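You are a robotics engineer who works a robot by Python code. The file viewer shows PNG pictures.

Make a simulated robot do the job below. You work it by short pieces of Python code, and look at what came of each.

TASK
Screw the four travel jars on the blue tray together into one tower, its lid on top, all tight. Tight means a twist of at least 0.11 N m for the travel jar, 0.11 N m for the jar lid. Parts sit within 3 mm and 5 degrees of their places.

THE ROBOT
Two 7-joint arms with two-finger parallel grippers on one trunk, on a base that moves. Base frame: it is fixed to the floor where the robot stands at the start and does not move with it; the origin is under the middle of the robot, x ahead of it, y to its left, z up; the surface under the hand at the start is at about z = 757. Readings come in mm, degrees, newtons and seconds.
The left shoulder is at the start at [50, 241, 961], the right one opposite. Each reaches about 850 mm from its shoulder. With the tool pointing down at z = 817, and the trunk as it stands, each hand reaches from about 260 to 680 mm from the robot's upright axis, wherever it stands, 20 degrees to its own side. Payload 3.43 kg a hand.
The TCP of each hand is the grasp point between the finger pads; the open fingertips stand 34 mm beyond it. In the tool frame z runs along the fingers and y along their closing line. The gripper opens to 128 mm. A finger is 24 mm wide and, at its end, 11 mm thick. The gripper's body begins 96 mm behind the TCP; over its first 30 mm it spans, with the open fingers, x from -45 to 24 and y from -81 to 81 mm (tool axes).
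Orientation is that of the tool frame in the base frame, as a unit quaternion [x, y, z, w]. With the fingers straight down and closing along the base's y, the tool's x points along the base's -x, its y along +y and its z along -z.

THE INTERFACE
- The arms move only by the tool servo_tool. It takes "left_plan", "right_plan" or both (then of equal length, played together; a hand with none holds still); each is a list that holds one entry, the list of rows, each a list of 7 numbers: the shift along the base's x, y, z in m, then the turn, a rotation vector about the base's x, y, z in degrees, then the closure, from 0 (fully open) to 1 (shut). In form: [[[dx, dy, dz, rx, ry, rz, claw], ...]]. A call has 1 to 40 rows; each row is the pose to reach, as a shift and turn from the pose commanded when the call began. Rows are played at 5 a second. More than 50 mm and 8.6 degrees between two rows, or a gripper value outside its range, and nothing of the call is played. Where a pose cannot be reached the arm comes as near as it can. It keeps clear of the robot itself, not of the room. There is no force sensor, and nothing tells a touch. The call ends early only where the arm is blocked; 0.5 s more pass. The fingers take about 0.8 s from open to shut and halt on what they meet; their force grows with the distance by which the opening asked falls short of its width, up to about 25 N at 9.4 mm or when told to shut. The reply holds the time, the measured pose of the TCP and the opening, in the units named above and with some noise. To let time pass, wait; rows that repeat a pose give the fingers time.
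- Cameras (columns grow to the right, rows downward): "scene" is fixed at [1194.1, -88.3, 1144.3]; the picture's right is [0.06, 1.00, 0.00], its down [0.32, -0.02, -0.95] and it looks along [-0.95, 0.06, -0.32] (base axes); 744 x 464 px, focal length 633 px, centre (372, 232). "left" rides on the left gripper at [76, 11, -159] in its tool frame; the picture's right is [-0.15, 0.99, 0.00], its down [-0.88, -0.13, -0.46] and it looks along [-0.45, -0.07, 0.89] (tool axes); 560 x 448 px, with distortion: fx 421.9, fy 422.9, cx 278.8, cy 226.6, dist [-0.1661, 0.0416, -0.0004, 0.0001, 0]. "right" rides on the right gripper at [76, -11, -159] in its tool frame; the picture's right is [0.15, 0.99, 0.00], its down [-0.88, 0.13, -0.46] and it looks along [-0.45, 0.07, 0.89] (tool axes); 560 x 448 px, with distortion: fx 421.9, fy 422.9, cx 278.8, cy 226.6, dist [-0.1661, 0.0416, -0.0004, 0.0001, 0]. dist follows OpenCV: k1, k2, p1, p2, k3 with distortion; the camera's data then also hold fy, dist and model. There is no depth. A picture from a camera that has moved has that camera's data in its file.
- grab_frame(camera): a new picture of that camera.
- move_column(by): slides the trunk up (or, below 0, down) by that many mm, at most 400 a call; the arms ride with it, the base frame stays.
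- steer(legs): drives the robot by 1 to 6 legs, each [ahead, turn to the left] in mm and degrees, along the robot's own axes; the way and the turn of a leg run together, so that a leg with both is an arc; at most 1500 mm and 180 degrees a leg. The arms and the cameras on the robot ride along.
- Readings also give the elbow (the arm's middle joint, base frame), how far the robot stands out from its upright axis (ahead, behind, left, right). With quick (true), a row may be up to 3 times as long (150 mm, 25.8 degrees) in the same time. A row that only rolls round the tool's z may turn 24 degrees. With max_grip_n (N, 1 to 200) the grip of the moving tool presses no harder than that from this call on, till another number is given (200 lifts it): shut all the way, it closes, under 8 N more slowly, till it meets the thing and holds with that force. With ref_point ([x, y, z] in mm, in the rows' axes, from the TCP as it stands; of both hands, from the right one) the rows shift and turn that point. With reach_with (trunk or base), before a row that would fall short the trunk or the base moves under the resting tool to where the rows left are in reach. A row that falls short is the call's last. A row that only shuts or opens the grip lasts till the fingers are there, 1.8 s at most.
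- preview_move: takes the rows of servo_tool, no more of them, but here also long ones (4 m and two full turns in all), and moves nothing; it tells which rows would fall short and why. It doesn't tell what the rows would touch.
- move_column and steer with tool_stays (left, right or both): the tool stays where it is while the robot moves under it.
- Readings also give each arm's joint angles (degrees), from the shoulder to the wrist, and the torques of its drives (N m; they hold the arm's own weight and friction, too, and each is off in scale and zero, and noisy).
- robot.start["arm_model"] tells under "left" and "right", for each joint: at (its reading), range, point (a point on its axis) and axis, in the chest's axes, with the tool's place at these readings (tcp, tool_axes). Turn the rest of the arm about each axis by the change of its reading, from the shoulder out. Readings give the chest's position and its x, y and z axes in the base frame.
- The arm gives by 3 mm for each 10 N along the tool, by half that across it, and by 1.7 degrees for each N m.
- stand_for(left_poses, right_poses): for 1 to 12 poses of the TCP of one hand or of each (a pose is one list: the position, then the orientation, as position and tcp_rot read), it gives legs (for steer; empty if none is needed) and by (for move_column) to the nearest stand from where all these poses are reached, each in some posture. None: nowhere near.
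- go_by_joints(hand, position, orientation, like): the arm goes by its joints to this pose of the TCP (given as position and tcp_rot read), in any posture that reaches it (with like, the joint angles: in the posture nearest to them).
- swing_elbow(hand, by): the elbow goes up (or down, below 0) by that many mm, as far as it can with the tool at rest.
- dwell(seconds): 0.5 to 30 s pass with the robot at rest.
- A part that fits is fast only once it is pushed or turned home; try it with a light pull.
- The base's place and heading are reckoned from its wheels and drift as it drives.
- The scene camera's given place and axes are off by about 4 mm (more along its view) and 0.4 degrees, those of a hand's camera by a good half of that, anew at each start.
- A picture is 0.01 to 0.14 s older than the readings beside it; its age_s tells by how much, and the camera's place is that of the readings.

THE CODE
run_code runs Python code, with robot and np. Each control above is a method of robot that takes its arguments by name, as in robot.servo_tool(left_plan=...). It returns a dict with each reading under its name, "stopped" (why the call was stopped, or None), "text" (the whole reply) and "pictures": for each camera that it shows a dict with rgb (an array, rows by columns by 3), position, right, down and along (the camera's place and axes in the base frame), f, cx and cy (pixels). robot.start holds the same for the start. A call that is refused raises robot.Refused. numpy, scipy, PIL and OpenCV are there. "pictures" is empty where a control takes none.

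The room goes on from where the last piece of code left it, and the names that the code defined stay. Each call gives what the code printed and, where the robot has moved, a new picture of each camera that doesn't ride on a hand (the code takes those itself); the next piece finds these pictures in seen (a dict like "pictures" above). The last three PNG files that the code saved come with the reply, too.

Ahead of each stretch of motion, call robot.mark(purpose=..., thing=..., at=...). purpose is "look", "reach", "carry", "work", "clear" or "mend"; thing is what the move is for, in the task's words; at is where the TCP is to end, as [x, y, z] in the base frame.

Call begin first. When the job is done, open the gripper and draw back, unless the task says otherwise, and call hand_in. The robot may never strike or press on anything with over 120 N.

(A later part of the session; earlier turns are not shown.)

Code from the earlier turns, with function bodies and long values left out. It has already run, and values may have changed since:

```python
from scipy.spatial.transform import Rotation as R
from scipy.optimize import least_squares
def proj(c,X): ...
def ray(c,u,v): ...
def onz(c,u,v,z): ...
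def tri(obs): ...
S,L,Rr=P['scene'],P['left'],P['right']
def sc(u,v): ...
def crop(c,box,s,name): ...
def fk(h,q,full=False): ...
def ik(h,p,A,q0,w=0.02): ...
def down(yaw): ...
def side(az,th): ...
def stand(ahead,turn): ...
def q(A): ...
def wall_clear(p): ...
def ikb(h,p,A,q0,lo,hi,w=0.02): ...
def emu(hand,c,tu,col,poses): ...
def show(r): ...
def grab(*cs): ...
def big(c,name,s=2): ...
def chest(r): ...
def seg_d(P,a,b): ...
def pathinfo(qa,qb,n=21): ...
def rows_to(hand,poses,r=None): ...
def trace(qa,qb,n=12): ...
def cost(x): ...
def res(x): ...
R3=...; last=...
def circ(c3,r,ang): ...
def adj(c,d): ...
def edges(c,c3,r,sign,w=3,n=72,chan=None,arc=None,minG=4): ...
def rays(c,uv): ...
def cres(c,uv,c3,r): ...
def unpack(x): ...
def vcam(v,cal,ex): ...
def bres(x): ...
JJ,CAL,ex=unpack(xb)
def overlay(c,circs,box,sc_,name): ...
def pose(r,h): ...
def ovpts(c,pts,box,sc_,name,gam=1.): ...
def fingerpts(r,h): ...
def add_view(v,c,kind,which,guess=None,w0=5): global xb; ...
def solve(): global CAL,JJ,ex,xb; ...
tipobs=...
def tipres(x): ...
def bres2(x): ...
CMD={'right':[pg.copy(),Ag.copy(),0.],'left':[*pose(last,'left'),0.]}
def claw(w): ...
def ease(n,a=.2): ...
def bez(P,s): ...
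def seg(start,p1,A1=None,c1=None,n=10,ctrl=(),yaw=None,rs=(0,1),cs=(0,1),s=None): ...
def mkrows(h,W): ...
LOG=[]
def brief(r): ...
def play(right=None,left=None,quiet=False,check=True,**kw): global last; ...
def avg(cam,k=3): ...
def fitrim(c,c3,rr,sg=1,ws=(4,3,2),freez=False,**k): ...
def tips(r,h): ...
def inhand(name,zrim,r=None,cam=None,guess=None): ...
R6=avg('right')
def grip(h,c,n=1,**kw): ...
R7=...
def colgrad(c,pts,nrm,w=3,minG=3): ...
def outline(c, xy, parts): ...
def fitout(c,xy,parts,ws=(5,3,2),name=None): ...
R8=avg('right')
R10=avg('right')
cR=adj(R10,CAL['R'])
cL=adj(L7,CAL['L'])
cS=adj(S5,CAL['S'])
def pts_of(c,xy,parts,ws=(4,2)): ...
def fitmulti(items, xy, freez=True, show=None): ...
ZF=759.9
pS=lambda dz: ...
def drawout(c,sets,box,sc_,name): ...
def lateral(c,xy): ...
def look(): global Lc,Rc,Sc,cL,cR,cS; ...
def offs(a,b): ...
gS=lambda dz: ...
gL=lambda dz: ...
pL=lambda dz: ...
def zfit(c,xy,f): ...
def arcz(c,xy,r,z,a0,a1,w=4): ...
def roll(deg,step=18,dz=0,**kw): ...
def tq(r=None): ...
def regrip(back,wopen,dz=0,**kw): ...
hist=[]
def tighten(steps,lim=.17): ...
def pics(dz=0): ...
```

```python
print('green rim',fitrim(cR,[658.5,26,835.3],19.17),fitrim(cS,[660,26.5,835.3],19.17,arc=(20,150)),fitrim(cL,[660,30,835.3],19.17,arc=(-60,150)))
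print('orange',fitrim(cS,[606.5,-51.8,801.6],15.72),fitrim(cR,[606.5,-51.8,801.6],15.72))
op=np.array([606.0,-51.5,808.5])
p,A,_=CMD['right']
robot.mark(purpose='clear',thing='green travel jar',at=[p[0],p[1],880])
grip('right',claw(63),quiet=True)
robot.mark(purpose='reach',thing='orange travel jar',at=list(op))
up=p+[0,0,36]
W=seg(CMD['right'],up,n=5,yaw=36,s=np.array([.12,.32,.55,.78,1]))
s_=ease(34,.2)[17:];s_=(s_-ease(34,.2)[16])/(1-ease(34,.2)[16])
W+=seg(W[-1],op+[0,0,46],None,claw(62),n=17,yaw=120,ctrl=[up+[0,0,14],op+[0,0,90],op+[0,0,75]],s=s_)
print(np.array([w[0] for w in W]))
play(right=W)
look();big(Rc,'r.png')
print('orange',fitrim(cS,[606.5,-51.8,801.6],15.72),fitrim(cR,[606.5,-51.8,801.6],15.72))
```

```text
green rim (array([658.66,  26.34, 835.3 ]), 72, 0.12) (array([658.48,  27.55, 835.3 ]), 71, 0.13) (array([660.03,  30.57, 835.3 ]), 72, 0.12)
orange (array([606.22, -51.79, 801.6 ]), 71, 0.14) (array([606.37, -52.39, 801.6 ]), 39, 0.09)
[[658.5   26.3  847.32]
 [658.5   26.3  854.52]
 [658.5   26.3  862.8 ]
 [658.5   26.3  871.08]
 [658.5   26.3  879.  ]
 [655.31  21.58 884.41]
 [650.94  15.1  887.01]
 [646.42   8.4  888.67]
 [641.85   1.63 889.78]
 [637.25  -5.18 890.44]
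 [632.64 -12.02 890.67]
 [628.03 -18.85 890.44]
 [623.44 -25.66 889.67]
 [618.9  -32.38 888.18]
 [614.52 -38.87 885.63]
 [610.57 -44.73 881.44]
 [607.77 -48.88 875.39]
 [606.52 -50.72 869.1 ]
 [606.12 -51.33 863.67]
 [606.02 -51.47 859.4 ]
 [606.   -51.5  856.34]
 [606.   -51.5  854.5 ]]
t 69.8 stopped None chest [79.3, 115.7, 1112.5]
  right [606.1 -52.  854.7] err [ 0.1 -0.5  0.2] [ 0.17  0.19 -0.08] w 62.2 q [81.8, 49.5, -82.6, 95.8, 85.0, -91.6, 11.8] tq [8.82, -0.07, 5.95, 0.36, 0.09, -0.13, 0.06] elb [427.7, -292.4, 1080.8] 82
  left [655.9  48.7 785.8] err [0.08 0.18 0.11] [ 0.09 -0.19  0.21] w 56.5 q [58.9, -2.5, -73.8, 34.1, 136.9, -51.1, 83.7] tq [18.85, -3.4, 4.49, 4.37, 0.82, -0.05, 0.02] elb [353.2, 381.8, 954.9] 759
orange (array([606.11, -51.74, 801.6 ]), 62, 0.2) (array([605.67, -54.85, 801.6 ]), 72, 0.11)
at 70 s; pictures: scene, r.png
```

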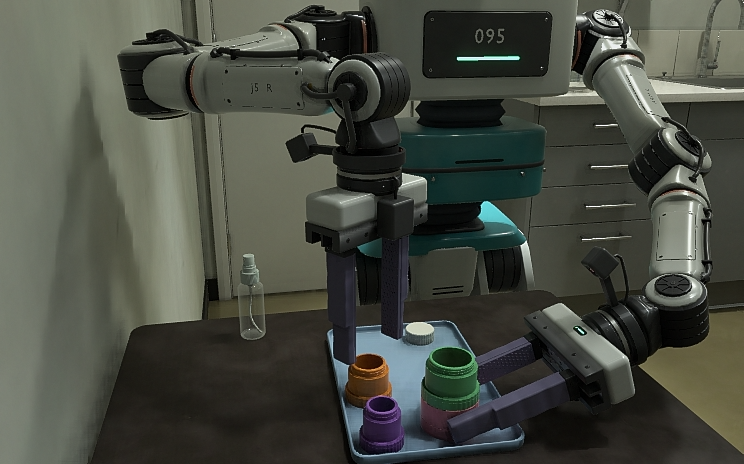

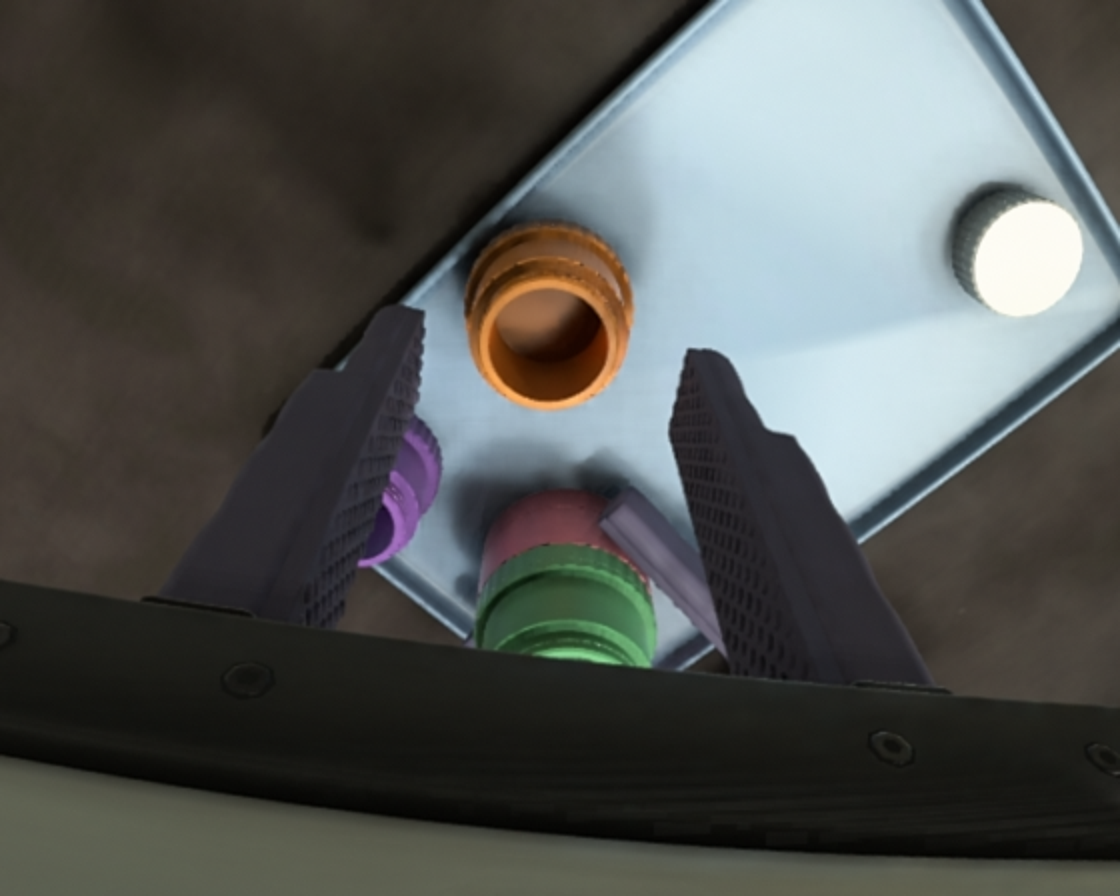

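```python
op=np.array([605.7,-53.8,808.5])
play(right=seg(CMD['right'],op,n=6,ctrl=[op+[0,0,32]]))
ih=inhand('orange',801.6);print(ih)
if np.abs(ih[1][0])<1.5 and abs(ih[1][1])<3 and abs(last['right_position'][2]-808.5)<2.5:
    grip('right',1.,max_grip_n=12);print(inhand('orange',801.6))
pics()
```

```text
t 71.4 stopped None chest [79.3, 115.7, 1112.5]
  right [605.5 -54.2 809.3] err [-0.2 -0.4  0.8] [ 0.06  0.15 -0.23] w 62.2 q [77.0, 49.3, -84.1, 94.9, 81.5, -86.8, 11.3] tq [8.64, 0.16, 5.55, 0.67, -0.01, 0.03, -0.03] elb [419.8, -290.6, 1067.3] 85
  left [655.9  48.7 785.8] err [0.08 0.18 0.11] [ 0.09 -0.19  0.21] w 56.5 q [58.9, -2.5, -73.8, 34.1, 136.9, -51.1, 83.7] tq [18.86, -3.57, 4.41, 4.16, 0.81, -0.1, -0.02] elb [353.2, 381.8, 954.9] 759
(array([603.85, -55.16, 801.6 ]), array([1.84, 0.47, 7.7 ]), 65, 0.15)
at 71 s; pictures: scene, l.png, s.png, r.png
```

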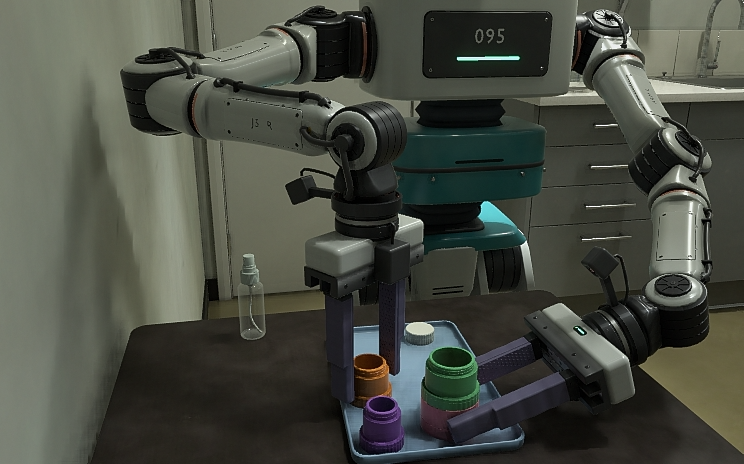

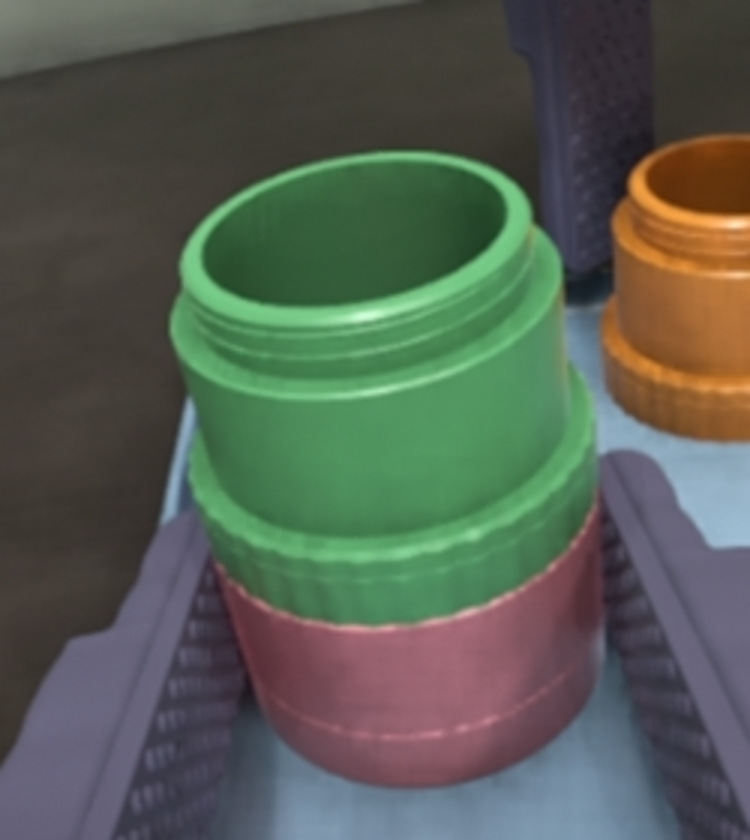

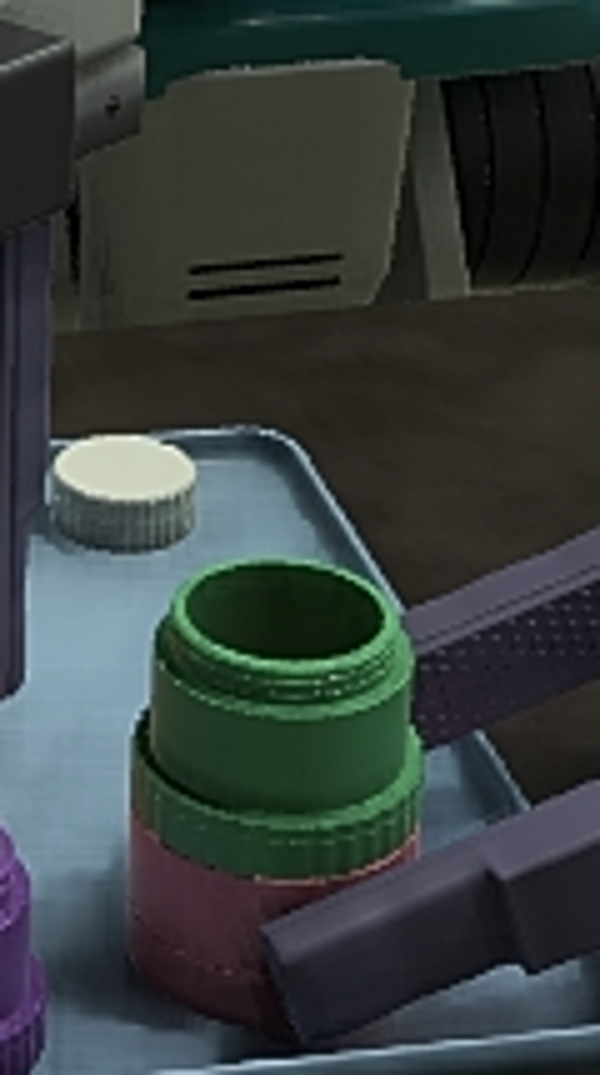

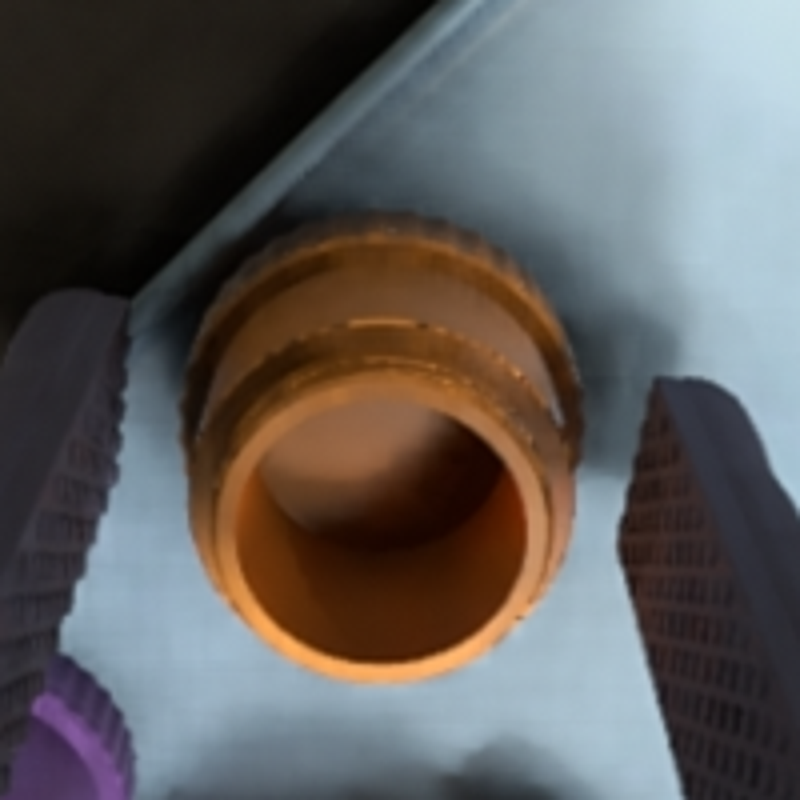

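```python
def inhand3(name,cam=None,z0=6.7,r=None):
    r=r or last;cam=cam or avg('right');c=adj(cam,CAL['R']);p,A=pose(r,'right');rr=JJ[name][3];sg=-1 if name=='lid' else 1
    best=None
    for dx in(-2,0,2):
        c3=p+A@[dx,.5,z0]
        for w in(4,2,2):
            E=edges(c,c3,rr,sg,w=w)
            s=least_squares(lambda x:np.r_[cres(c,E,x,rr),(x[2]-(p[2]-z0))*.3],c3,loss='cauchy',f_scale=.3);c3=s.x
        n=int((np.abs(s.fun)<.4).sum())
        if best is None or n>best[1]: best=(A.T@(c3-p),n)
    return best
o,n=inhand3('orange',Rc);print(o,n)
p,A,c=CMD['right'];p2=p+A@[o[0],0,0]-[0,0,.4]
play(right=[[p2,A,c],[p2,A,1.]],check=False,max_grip_n=12)
ih=inhand3('orange');print(ih)
AX=np.array([658.6,26.3])
if 40<last['right_grip_width']<46 and abs(ih[0][0])<1.6:
    yaw_now=np.degrees(np.arctan2(CMD['right'][1][1,1],CMD['right'][1][0,1]))-90
    hov=np.r_[AX,888.]-down(218)[:,0]*ih[0][0]
    robot.mark(purpose='carry',thing='orange travel jar onto the green travel jar',at=list(hov))
    W=seg(CMD['right'],hov,n=25,yaw=218-yaw_now,ctrl=[p2+[0,0,110],p2+[0,0,120],hov+[0,0,25]],s=ease(25,.15),rs=(0,1))
    print(yaw_now,np.array([w[0] for w in W]))
    play(right=W);pics()
```

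```text
[1.55 0.51 8.29] 62
t 73.2 stopped None chest [79.3, 115.7, 1112.5]
  right [604.7 -54.4 807.5] err [ 0.09  0.49 -0.6 ] [0.17 0.19 0.03] w 43.4 q [76.9, 49.5, -84.0, 95.0, 81.4, -86.8, 10.9] tq [8.86, 0.42, 5.47, 0.58, 0.11, -0.13, -0.03] elb [419.8, -290.6, 1067.3] 85
  left [655.9  48.7 785.8] err [0.08 0.18 0.11] [ 0.09 -0.19  0.21] w 56.5 q [58.9, -2.5, -73.8, 34.1, 136.9, -51.1, 83.7] tq [18.76, -3.55, 4.58, 4.29, 0.81, -0.08, 0.0] elb [353.2, 381.8, 954.9] 759
(array([-0.57, -1.33,  6.42]), 49)
45.0 [[604.61 -54.89 810.55]
 [604.61 -54.89 815.32]
 [604.62 -54.88 822.39]
 [604.64 -54.84 831.06]
 [604.71 -54.73 839.72]
 [604.85 -54.53 848.38]
 [605.08 -54.18 857.03]
 [605.47 -53.61 865.67]
 [606.08 -52.69 874.26]
 [607.03 -51.26 882.75]
 [608.5  -49.06 890.99]
 [610.73 -45.72 898.65]
 [613.92 -40.94 905.1 ]
 [617.99 -34.84 909.65]
 [622.58 -27.97 912.19]
 [627.36 -20.81 913.12]
 [632.17 -13.62 912.87]
 [636.93  -6.48 911.72]
 [641.62   0.55 909.82]
 [646.21   7.42 907.22]
 [650.64  14.05 903.84]
 [654.77  20.24 899.42]
 [657.63  24.52 894.61]
 [658.86  26.37 890.42]
 [659.05  26.65 888.  ]]
t 78.7 stopped None chest [79.8, 116.3, 1110.4]
  right [658.3  26.9 888.1] err [-0.75  0.25  0.1 ] [0.11 0.04 0.17] w 43.4 q [88.2, 31.8, -84.5, 76.0, 87.4, -94.0, -163.6] tq [10.21, -0.09, 5.52, 0.34, 0.05, 0.11, -0.01] elb [472.0, -204.5, 1106.0] 163
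  left [655.9  48.7 785.8] err [0.08 0.18 0.11] [ 0.09 -0.19  0.21] w 56.5 q [59.0, -2.3, -73.8, 34.5, 136.8, -50.9, 84.1] tq [18.71, -3.58, 4.57, 4.05, 0.77, -0.13, -0.03] elb [353.4, 382.5, 957.2] 760
at 79 s; pictures: scene, l.png, s.png, r.png
```

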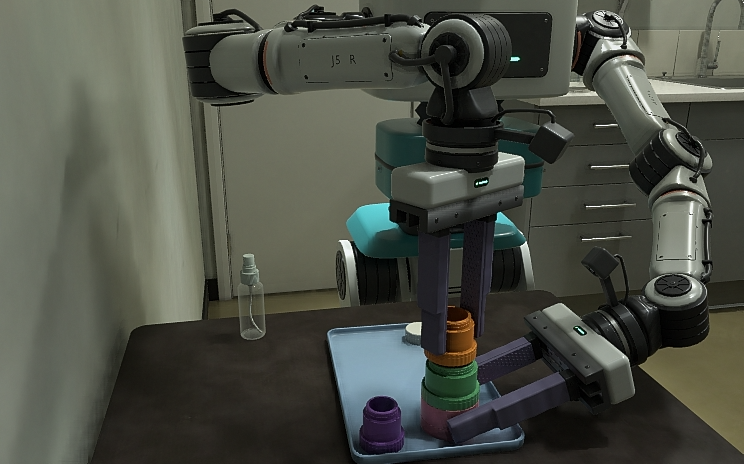

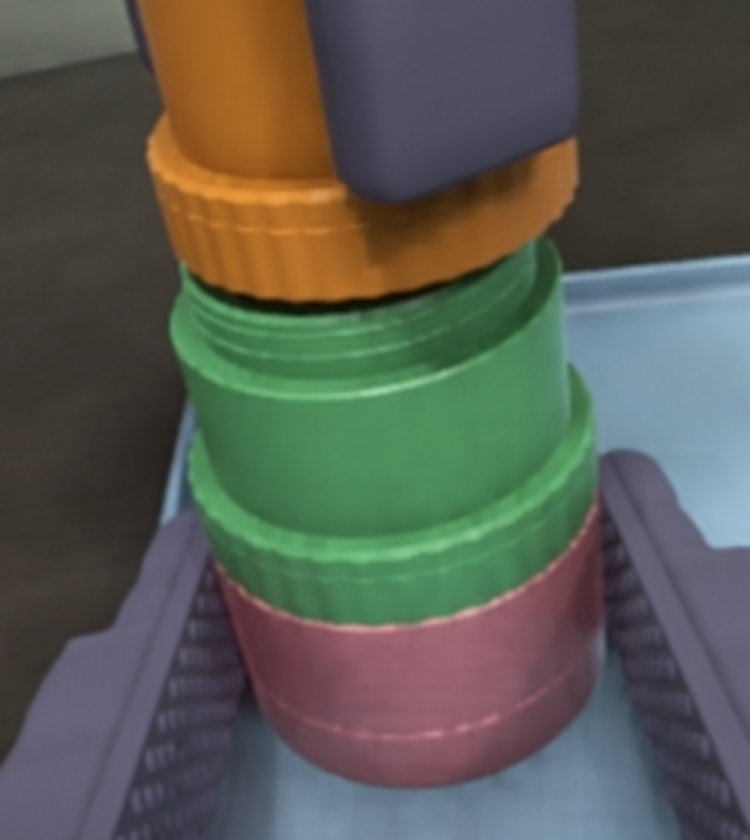

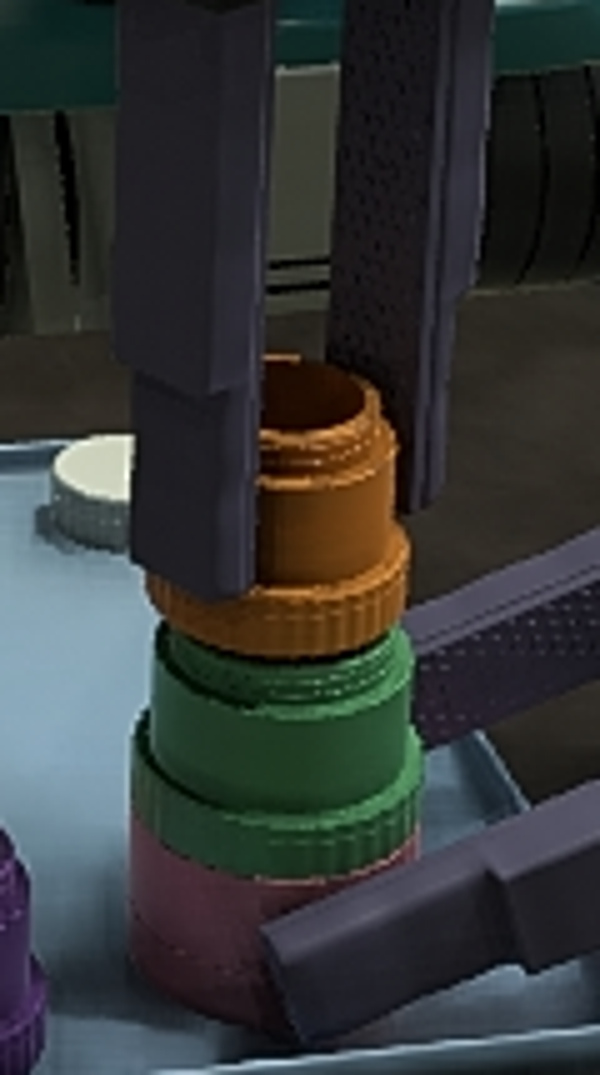

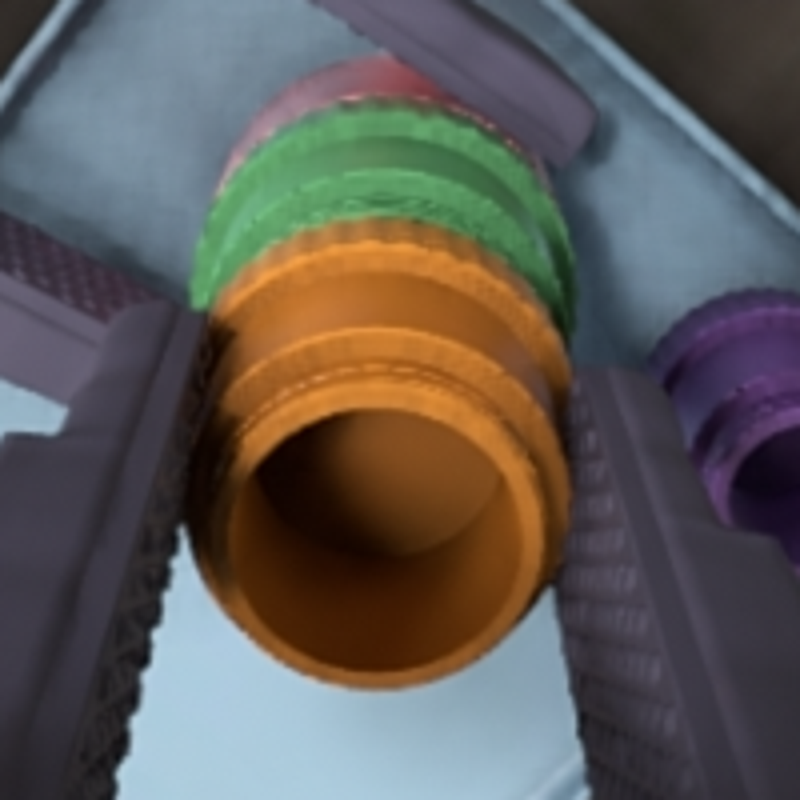

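```python
print(inhand3('orange',Rc))
zb=ZF+last['right_position'][2]-807.7-.3
loS=[('side',25,808,825,1),('side',25,808,825,-1),('arc',28.8,793.3,-70,0)]
loL=[('side',25,812,825,1),('side',25,812,825,-1),('arc',25,827,-60,60)]
upS=[('arc',25.2,zb,-70,70),('side',21.6,zb+18,zb+30,1),('side',25.3,zb+2,zb+9,1)]
upL=[('arc',25.2,zb,-70,70),('side',21.6,zb+18,zb+28,-1),('side',25.3,zb+2,zb+9,-1),('side',25.3,zb+2,zb+7,1)]
a=[fitout(cS,[658.5,27.5],loS,(2,2))[0],fitout(cL,[660,30.5],loL,(3,2))[0]];b=[fitout(cS,[659,27],upS,(3,2))[0],fitout(cL,[660,30],upL)[0]]
print(a,b,offs(a,b),offs([np.array([658.48,27.55]),np.array([660.03,30.57])],b))
drawout(cS,[(a[0],loS),(b[0],upS)],(405,295,505,420),8,'s.png');drawout(cL,[(a[1],loL),(b[1],upL)],(170,0,380,220),4,'l.png')
```

```text
(array([-2.05,  1.25,  6.8 ]), 65)
[array([659.64,  27.24]), array([660.25,  28.92])] [array([659.34,  25.18]), array([657.16,  30.57])] [-2.3  -1.66] [-2.46 -1.72]
at 79 s; pictures: s.png, l.png
```

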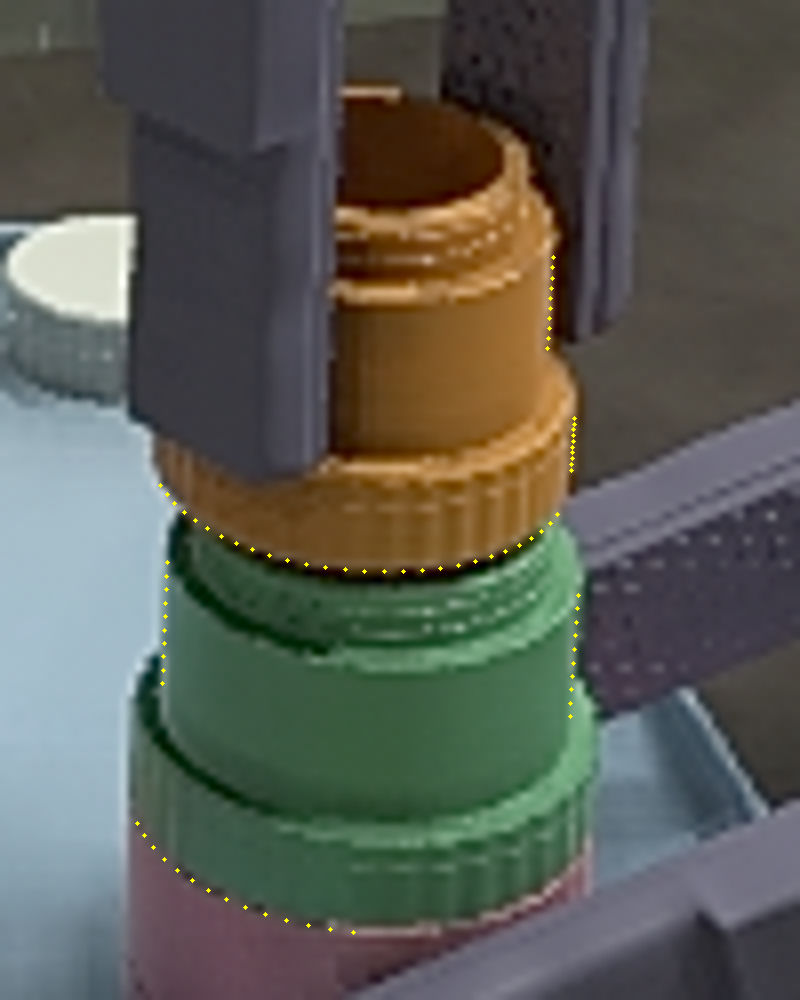

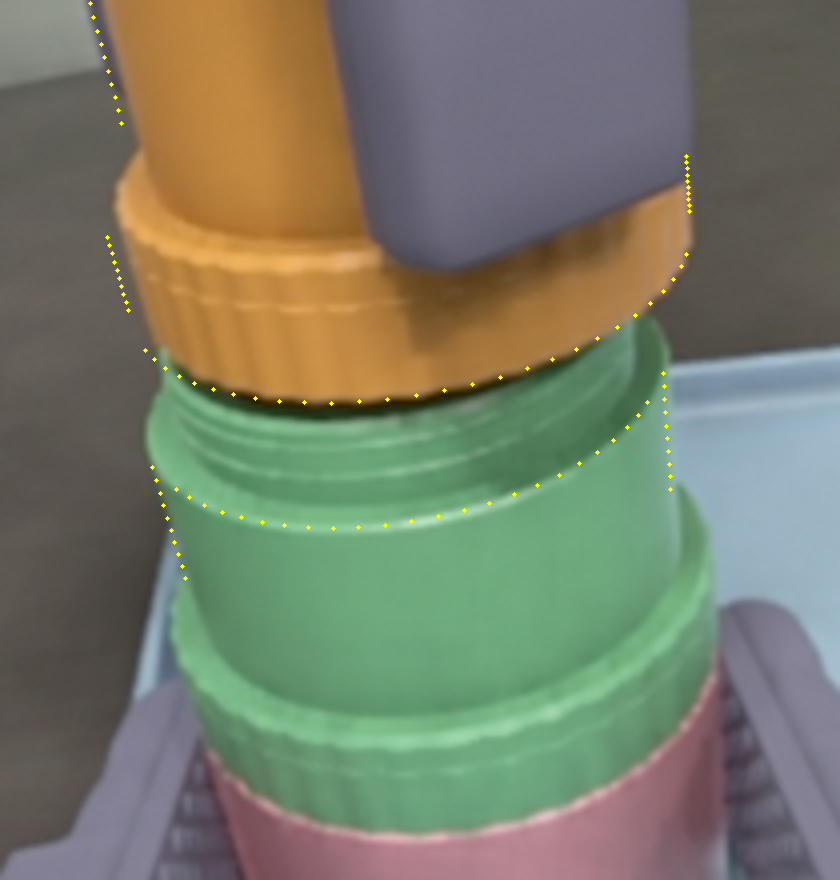

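```python
def camtool(c,r,h='right'):
    p,A=pose(r,h);return A.T@(c['position']-p),A.T@np.stack([c['right'],c['down'],c['along']],1)
for c,r in((Rr,robot.start),(R3,tipobs['R3'][1]),(R6,LOG[2]),(R7,LOG[4]),(R8,LOG[5]),(R10,LOG[7]),(Rc,last)):
    t,M=camtool(c,r);print(t,np.round(M.ravel(),4).tolist())
print([grab('right')[0]['position'] for i in range(4)],last['right_position'])
def shifted(c,d):
    o=dict(c);o['position']=c['position']+np.array(d);return o
cS2=shifted(cS,[*(AX-[658.48,27.55]),0]);cL2=shifted(cL,[*(AX-[660.03,30.57]),0])
fS=lambda dz:[('arc',25.2,zb+dz,-70,70),('side',21.6,zb+18,zb+30,1),('side',25.3,zb+2,zb+9,1)]
fL=lambda dz:[('arc',25.2,zb+dz,-70,70),('side',25.3,zb+2,zb+9,-1),('side',25.3,zb+2,zb+5,1)]
def fitjoint(items,x,ws=(6,3,2)):
    x=np.array(x,float)
    for w in ws:
        D=[]
        for c,f in items:
            p,n=outline(c,x[:2],f(x[2]));d=colgrad(c,p,n,w if 'dist' in c else min(w,3));ok=~np.isnan(d);D.append((c,f,ok,(p+n*d[:,None])[ok]))
        def F(x):
            o=[]
            for c,f,ok,E in D:
                pp,nn=outline(c,x[:2],f(x[2]));o.append(((E-pp[ok])*nn[ok]).sum(1))
            return np.concatenate(o)
        s=least_squares(F,x,loss='cauchy',f_scale=.6);x=s.x
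    return x,round(float(np.median(np.abs(s.fun))),2)
x,m=fitjoint([(cS2,fS),(cL2,fL)],[656,24,0]);print(x,m,x[:2]-AX)
drawout(cL2,[(x[:2],fL(x[2]))],(170,0,380,220),4,'l.png')
```

```text
[  75.3  -12.7 -159.6] [0.1448, -0.8807, -0.451, 0.9894, 0.1287, 0.0665, -0.0005, -0.4559, 0.89]
[  75.4   -10.54 -159.77] [0.1481, -0.8802, -0.4509, 0.989, 0.1334, 0.0645, 0.0033, -0.4556, 0.8902]
[  74.9   -10.88 -158.97] [0.1471, -0.8786, -0.4544, 0.9891, 0.1305, 0.0681, -0.0006, -0.4594, 0.8882]
[  76.08   -9.43 -161.03] [0.1451, -0.88, -0.4524, 0.9895, 0.1295, 0.0655, 0.0008, -0.4572, 0.8895]
[  75.58  -11.51 -158.34] [0.1458, -0.8804, -0.4513, 0.9893, 0.1304, 0.0653, 0.0013, -0.456, 0.89]
[  75.48  -10.84 -158.57] [0.146, -0.8792, -0.4534, 0.9893, 0.1305, 0.0653, 0.0018, -0.4581, 0.8888]
[  75.89  -10.3  -159.23] [0.1471, -0.8807, -0.4501, 0.9892, 0.13, 0.0688, -0.0022, -0.4554, 0.8904]
[array([ 711.7,   81.6, 1047.4]), array([ 711.7,   81.6, 1047.4]), array([ 711.7,   81.6, 1047.4]), array([ 711.7,   81.6, 1047.4])] [658.3, 26.9, 888.1]
[655.81  24.24  -1.11] 0.59 [-2.79 -2.06]
at 79 s; pictures: l.png
```

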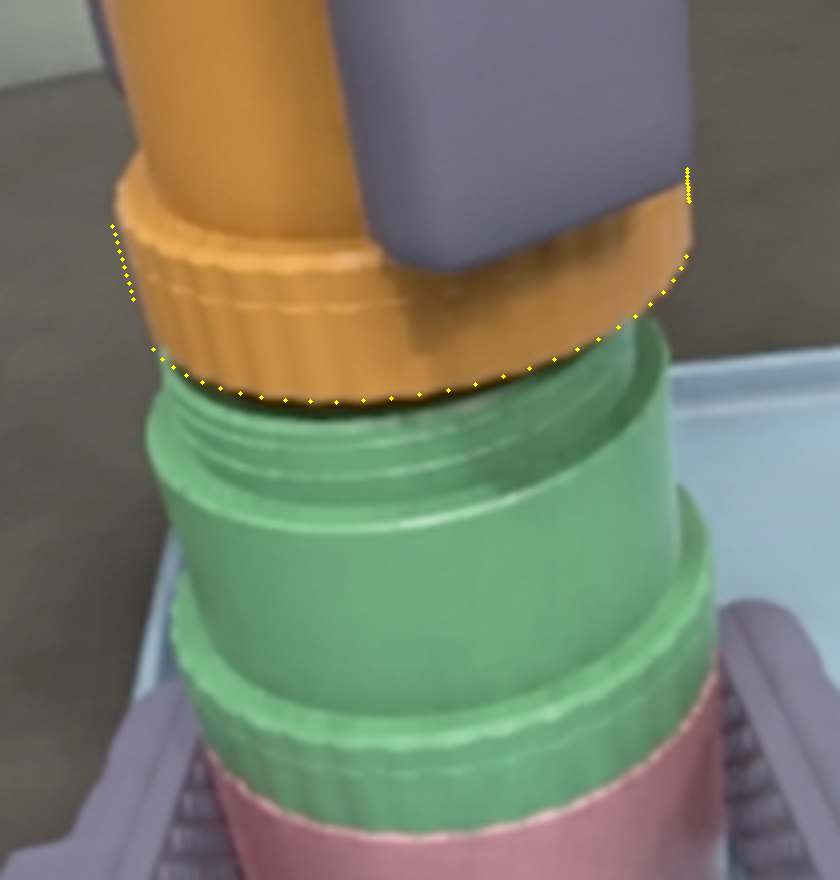

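```python
ct=[camtool(c,r) for c,r in((Rr,robot.start),(R3,tipobs['R3'][1]),(R6,LOG[2]),(R7,LOG[4]),(R8,LOG[5]),(R10,LOG[7]),(Rc,last))]
MT=np.mean([c[0] for c in ct],0);MM=np.mean([c[1] for c in ct],0)
def fixcam(cam,p,A):
    c=dict(cam);c['position']=p+A@MT;c['right'],c['down'],c['along']=(A@MM).T;return c
def inhand4(name,cam=None,z0=6.7):
    cam=cam or avg('right');r={'right_position':[0,0,0.],'right_tcp_rot':[0,1.,0,0]}
    return inhand3(name,fixcam(cam,*pose(r,'right')),z0,r)
print('green at pick',inhand4('green',R6),inhand4('green',R10),'orange',inhand4('orange',Rc))
tgt=CMD['right'][0]+[2.6,1.9,-2.0]
play(right=seg(CMD['right'],tgt,n=3))
look();cS2=shifted(cS,[*(AX-[658.48,27.55]),0]);cL2=shifted(cL,[*(AX-[660.03,30.57]),0])
def towercheck():
    return fitout(cS,[659.6,27.2],loS,(2,2))[0]-[659.64,27.24],fitout(cL,[660.2,29],loL,(3,2))[0]-[660.25,28.92]
dS,dL=towercheck();print(dS,dL);cL2=shifted(cL2,[*-dL,0])
zb-=3;x,m=fitjoint([(cS2,fS),(cL2,fL)],[658.6,26.3,0]);print(x,m,x[:2]-AX)
drawout(cL2,[(x[:2],fL(x[2]))],(170,0,380,220),4,'l.png');drawout(cS2,[(x[:2],fS(x[2]))],(405,295,505,420),8,'s.png')
```

```text
green at pick (array([1.03, 0.31, 6.11]), 69) (array([1.09, 0.13, 6.27]), 64) orange (array([-2.75,  0.18,  6.52]), 64)
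t 79.5 stopped None chest [79.8, 116.3, 1110.4]
  right [661.6  29.  885.3] err [-0.05  0.45 -0.7 ] [0.11 0.04 0.17] w 43.4 q [88.0, 31.3, -84.6, 75.1, 87.2, -93.8, -163.9] tq [10.86, -0.41, 5.56, 0.11, -0.01, -0.02, -0.06] elb [469.6, -205.0, 1099.8] 163
  left [655.9  48.7 785.8] err [0.08 0.18 0.11] [ 0.09 -0.19  0.21] w 56.5 q [59.0, -2.3, -73.9, 34.6, 136.8, -50.9, 84.1] tq [18.62, -3.39, 4.6, 4.32, 0.81, -0.05, 0.0] elb [353.4, 382.5, 957.2] 760
[-0.03 -0.1 ] [-0.08 -0.15]
[658.17  25.21  -0.42] 0.39 [-0.43 -1.09]
at 80 s; pictures: scene, l.png, s.png
```

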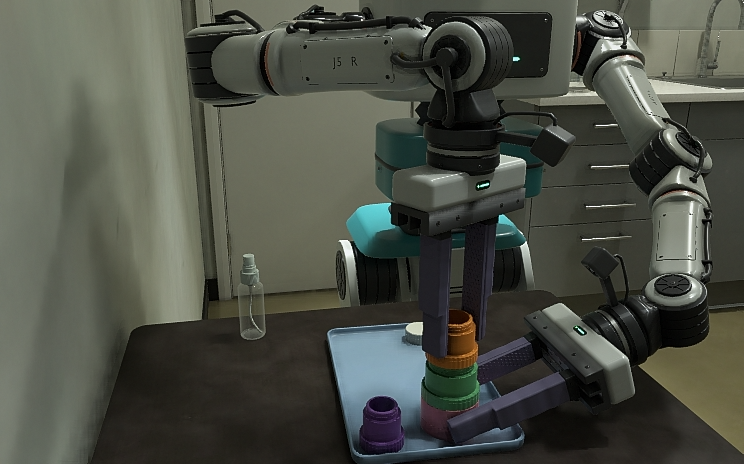

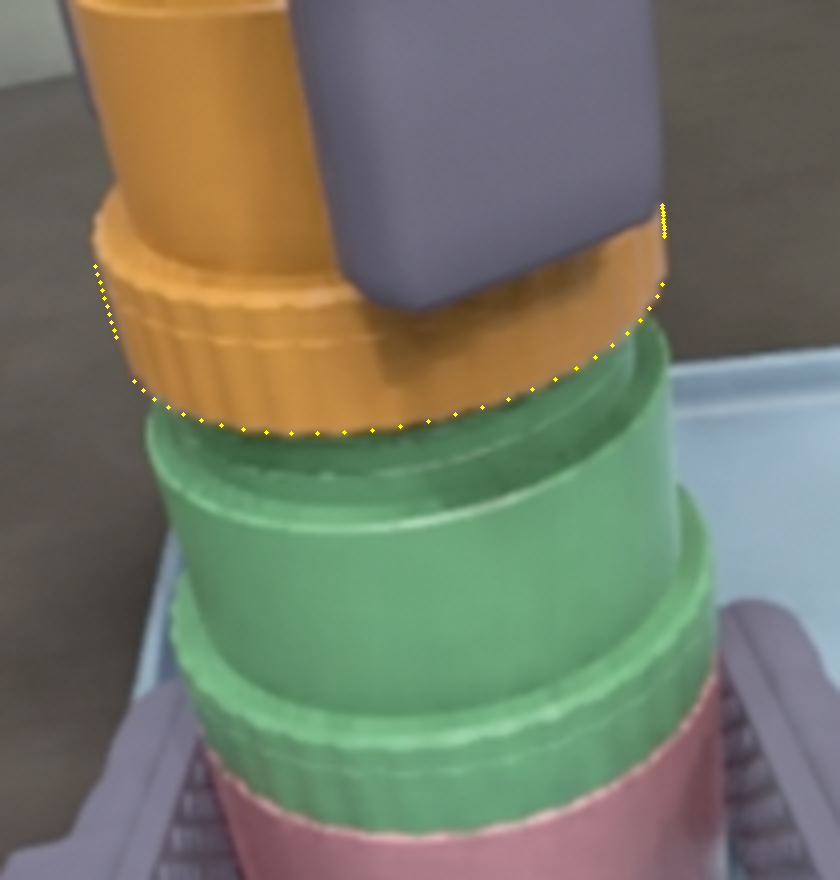

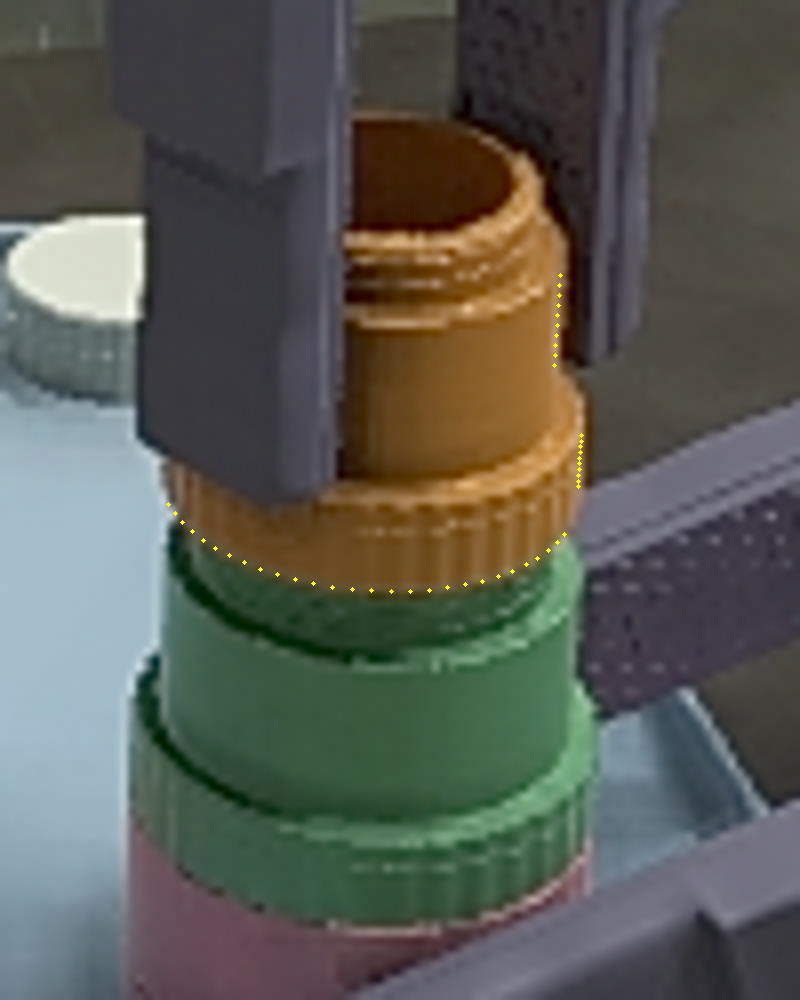

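```python
tgt=CMD['right'][0]+[0.4,0.8,0];tgt[2]=877.3
play(right=seg(CMD['right'],tgt,n=5,ctrl=[tgt+[0,0,8]]));pics();print(inhand4('orange',Rc))
```

```text
t 80.7 stopped None chest [79.4, 116.3, 1110.5]
  right [661.3  29.1 880.6] err [-0.75 -0.25  3.3 ] [0.   0.   0.17] w 43.4 q [87.5, 31.1, -84.6, 74.8, 86.8, -93.4, -164.0] tq [7.74, -0.97, 3.56, -0.03, -0.16, 0.65, -0.06] elb [469.3, -202.8, 1101.2] 165
  left [656.1  48.9 785.8] err [0.28 0.38 0.11] [-0.09 -0.16  0.27] w 56.5 q [58.9, -2.4, -73.8, 34.3, 136.8, -50.9, 84.0] tq [18.56, -4.43, 4.51, 5.1, 0.95, -0.8, -0.1] elb [354.5, 378.5, 956.7] 756
(array([-2.75,  0.16,  6.53]), 65)
at 81 s; pictures: scene, l.png, s.png, r.png
```

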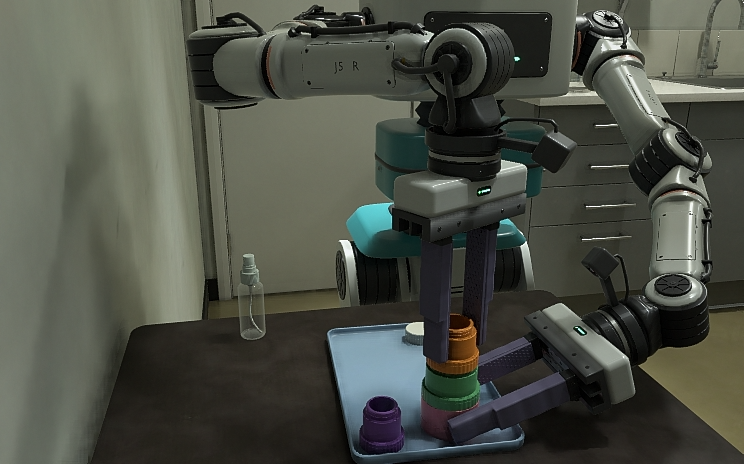

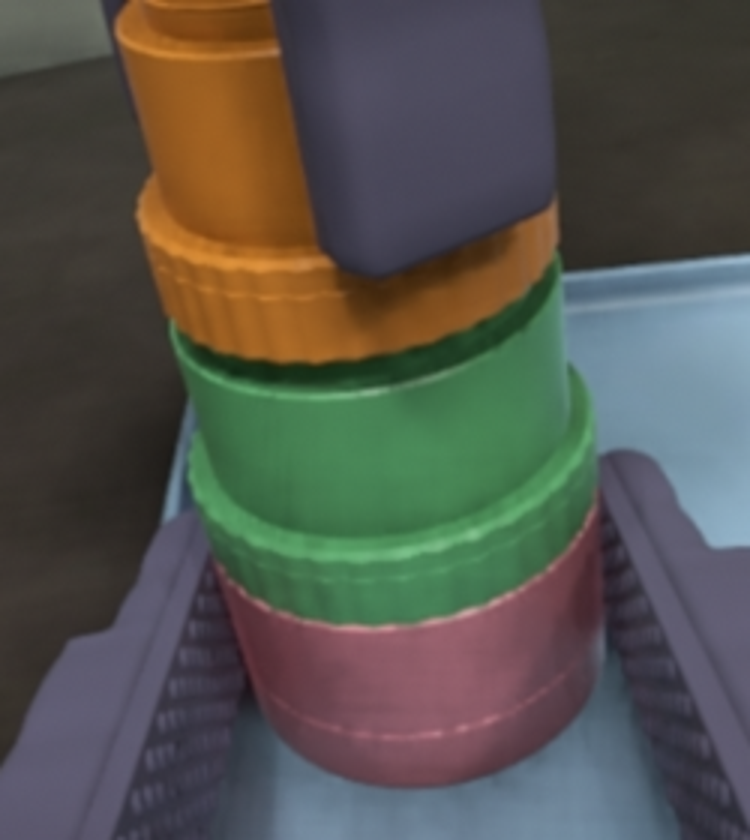

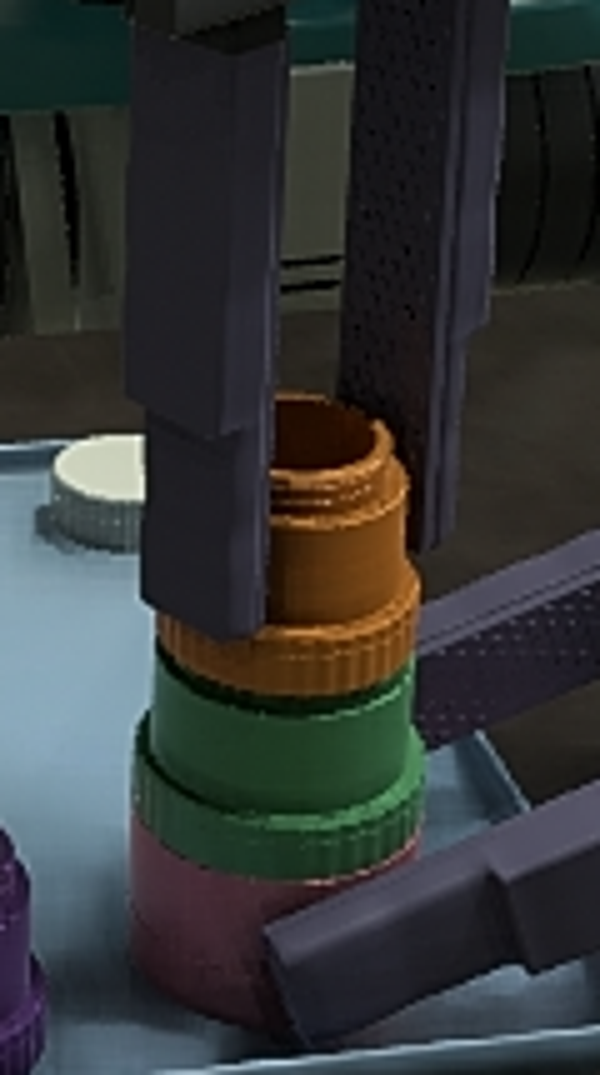

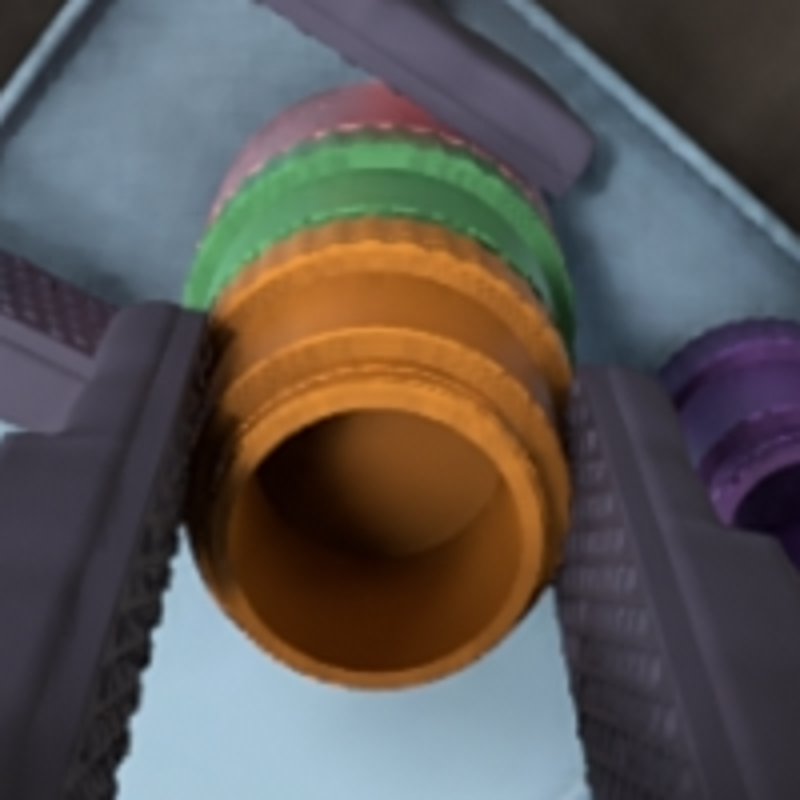

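```python
AXc=np.array([659.4,27.0]);MODE={}
def turn(deg,ecc=0.,dz=0.,step=18,**kw):
    p,A,c=CMD['right'];n=max(2,int(np.ceil(abs(deg)/step))+1);s=ease(n,.15);W=[]
    e=np.array([ecc,0,0.]);ax0=p+A@e
    for x in s:
        B=R.from_euler('z',-deg*x,degrees=True).as_matrix()@A;k=min(1,x*deg/40)
        ax=np.r_[ax0[:2]*(1-k)+AXc*k,p[2]+dz*x];W.append([ax-B@e,B,c])
    if not MODE.get('quick'):
        try: return play(right=W,check=False,**kw)
        except robot.Refused as e_: print('refused:',e_);MODE['quick']=True
    return play(right=W,check=False,quick=True,**kw)
robot.mark(purpose='work',thing='orange travel jar (screw on)',at=[659.4,27,876])
turn(330,ecc=-2.75,dz=-1.);pics();print(inhand4('orange',Rc))
```

```text
t 85.0 stopped None chest [79.0, 115.2, 1113.2]
  right [661.4  29.  879.3] err [ 0.97 -0.55  3.  ] [ 0.16 -0.03  0.24] w 43.4 q [81.0, 30.3, -74.7, 75.2, 79.6, -98.2, 165.4] tq [9.36, -0.52, 4.38, 0.14, -0.16, 0.2, 0.02] elb [465.6, -197.4, 1075.5] 171
  left [655.9  48.8 785.8] err [0.08 0.28 0.11] [-0.09 -0.12  0.05] w 56.5 q [58.8, -2.8, -73.7, 33.4, 136.9, -51.3, 83.4] tq [19.04, -4.6, 4.71, 4.91, 1.01, -0.6, -0.03] elb [353.5, 376.2, 958.2] 754
(array([-2.73,  0.14,  6.44]), 64)
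at 85 s; pictures: scene, l.png, s.png, r.png
```

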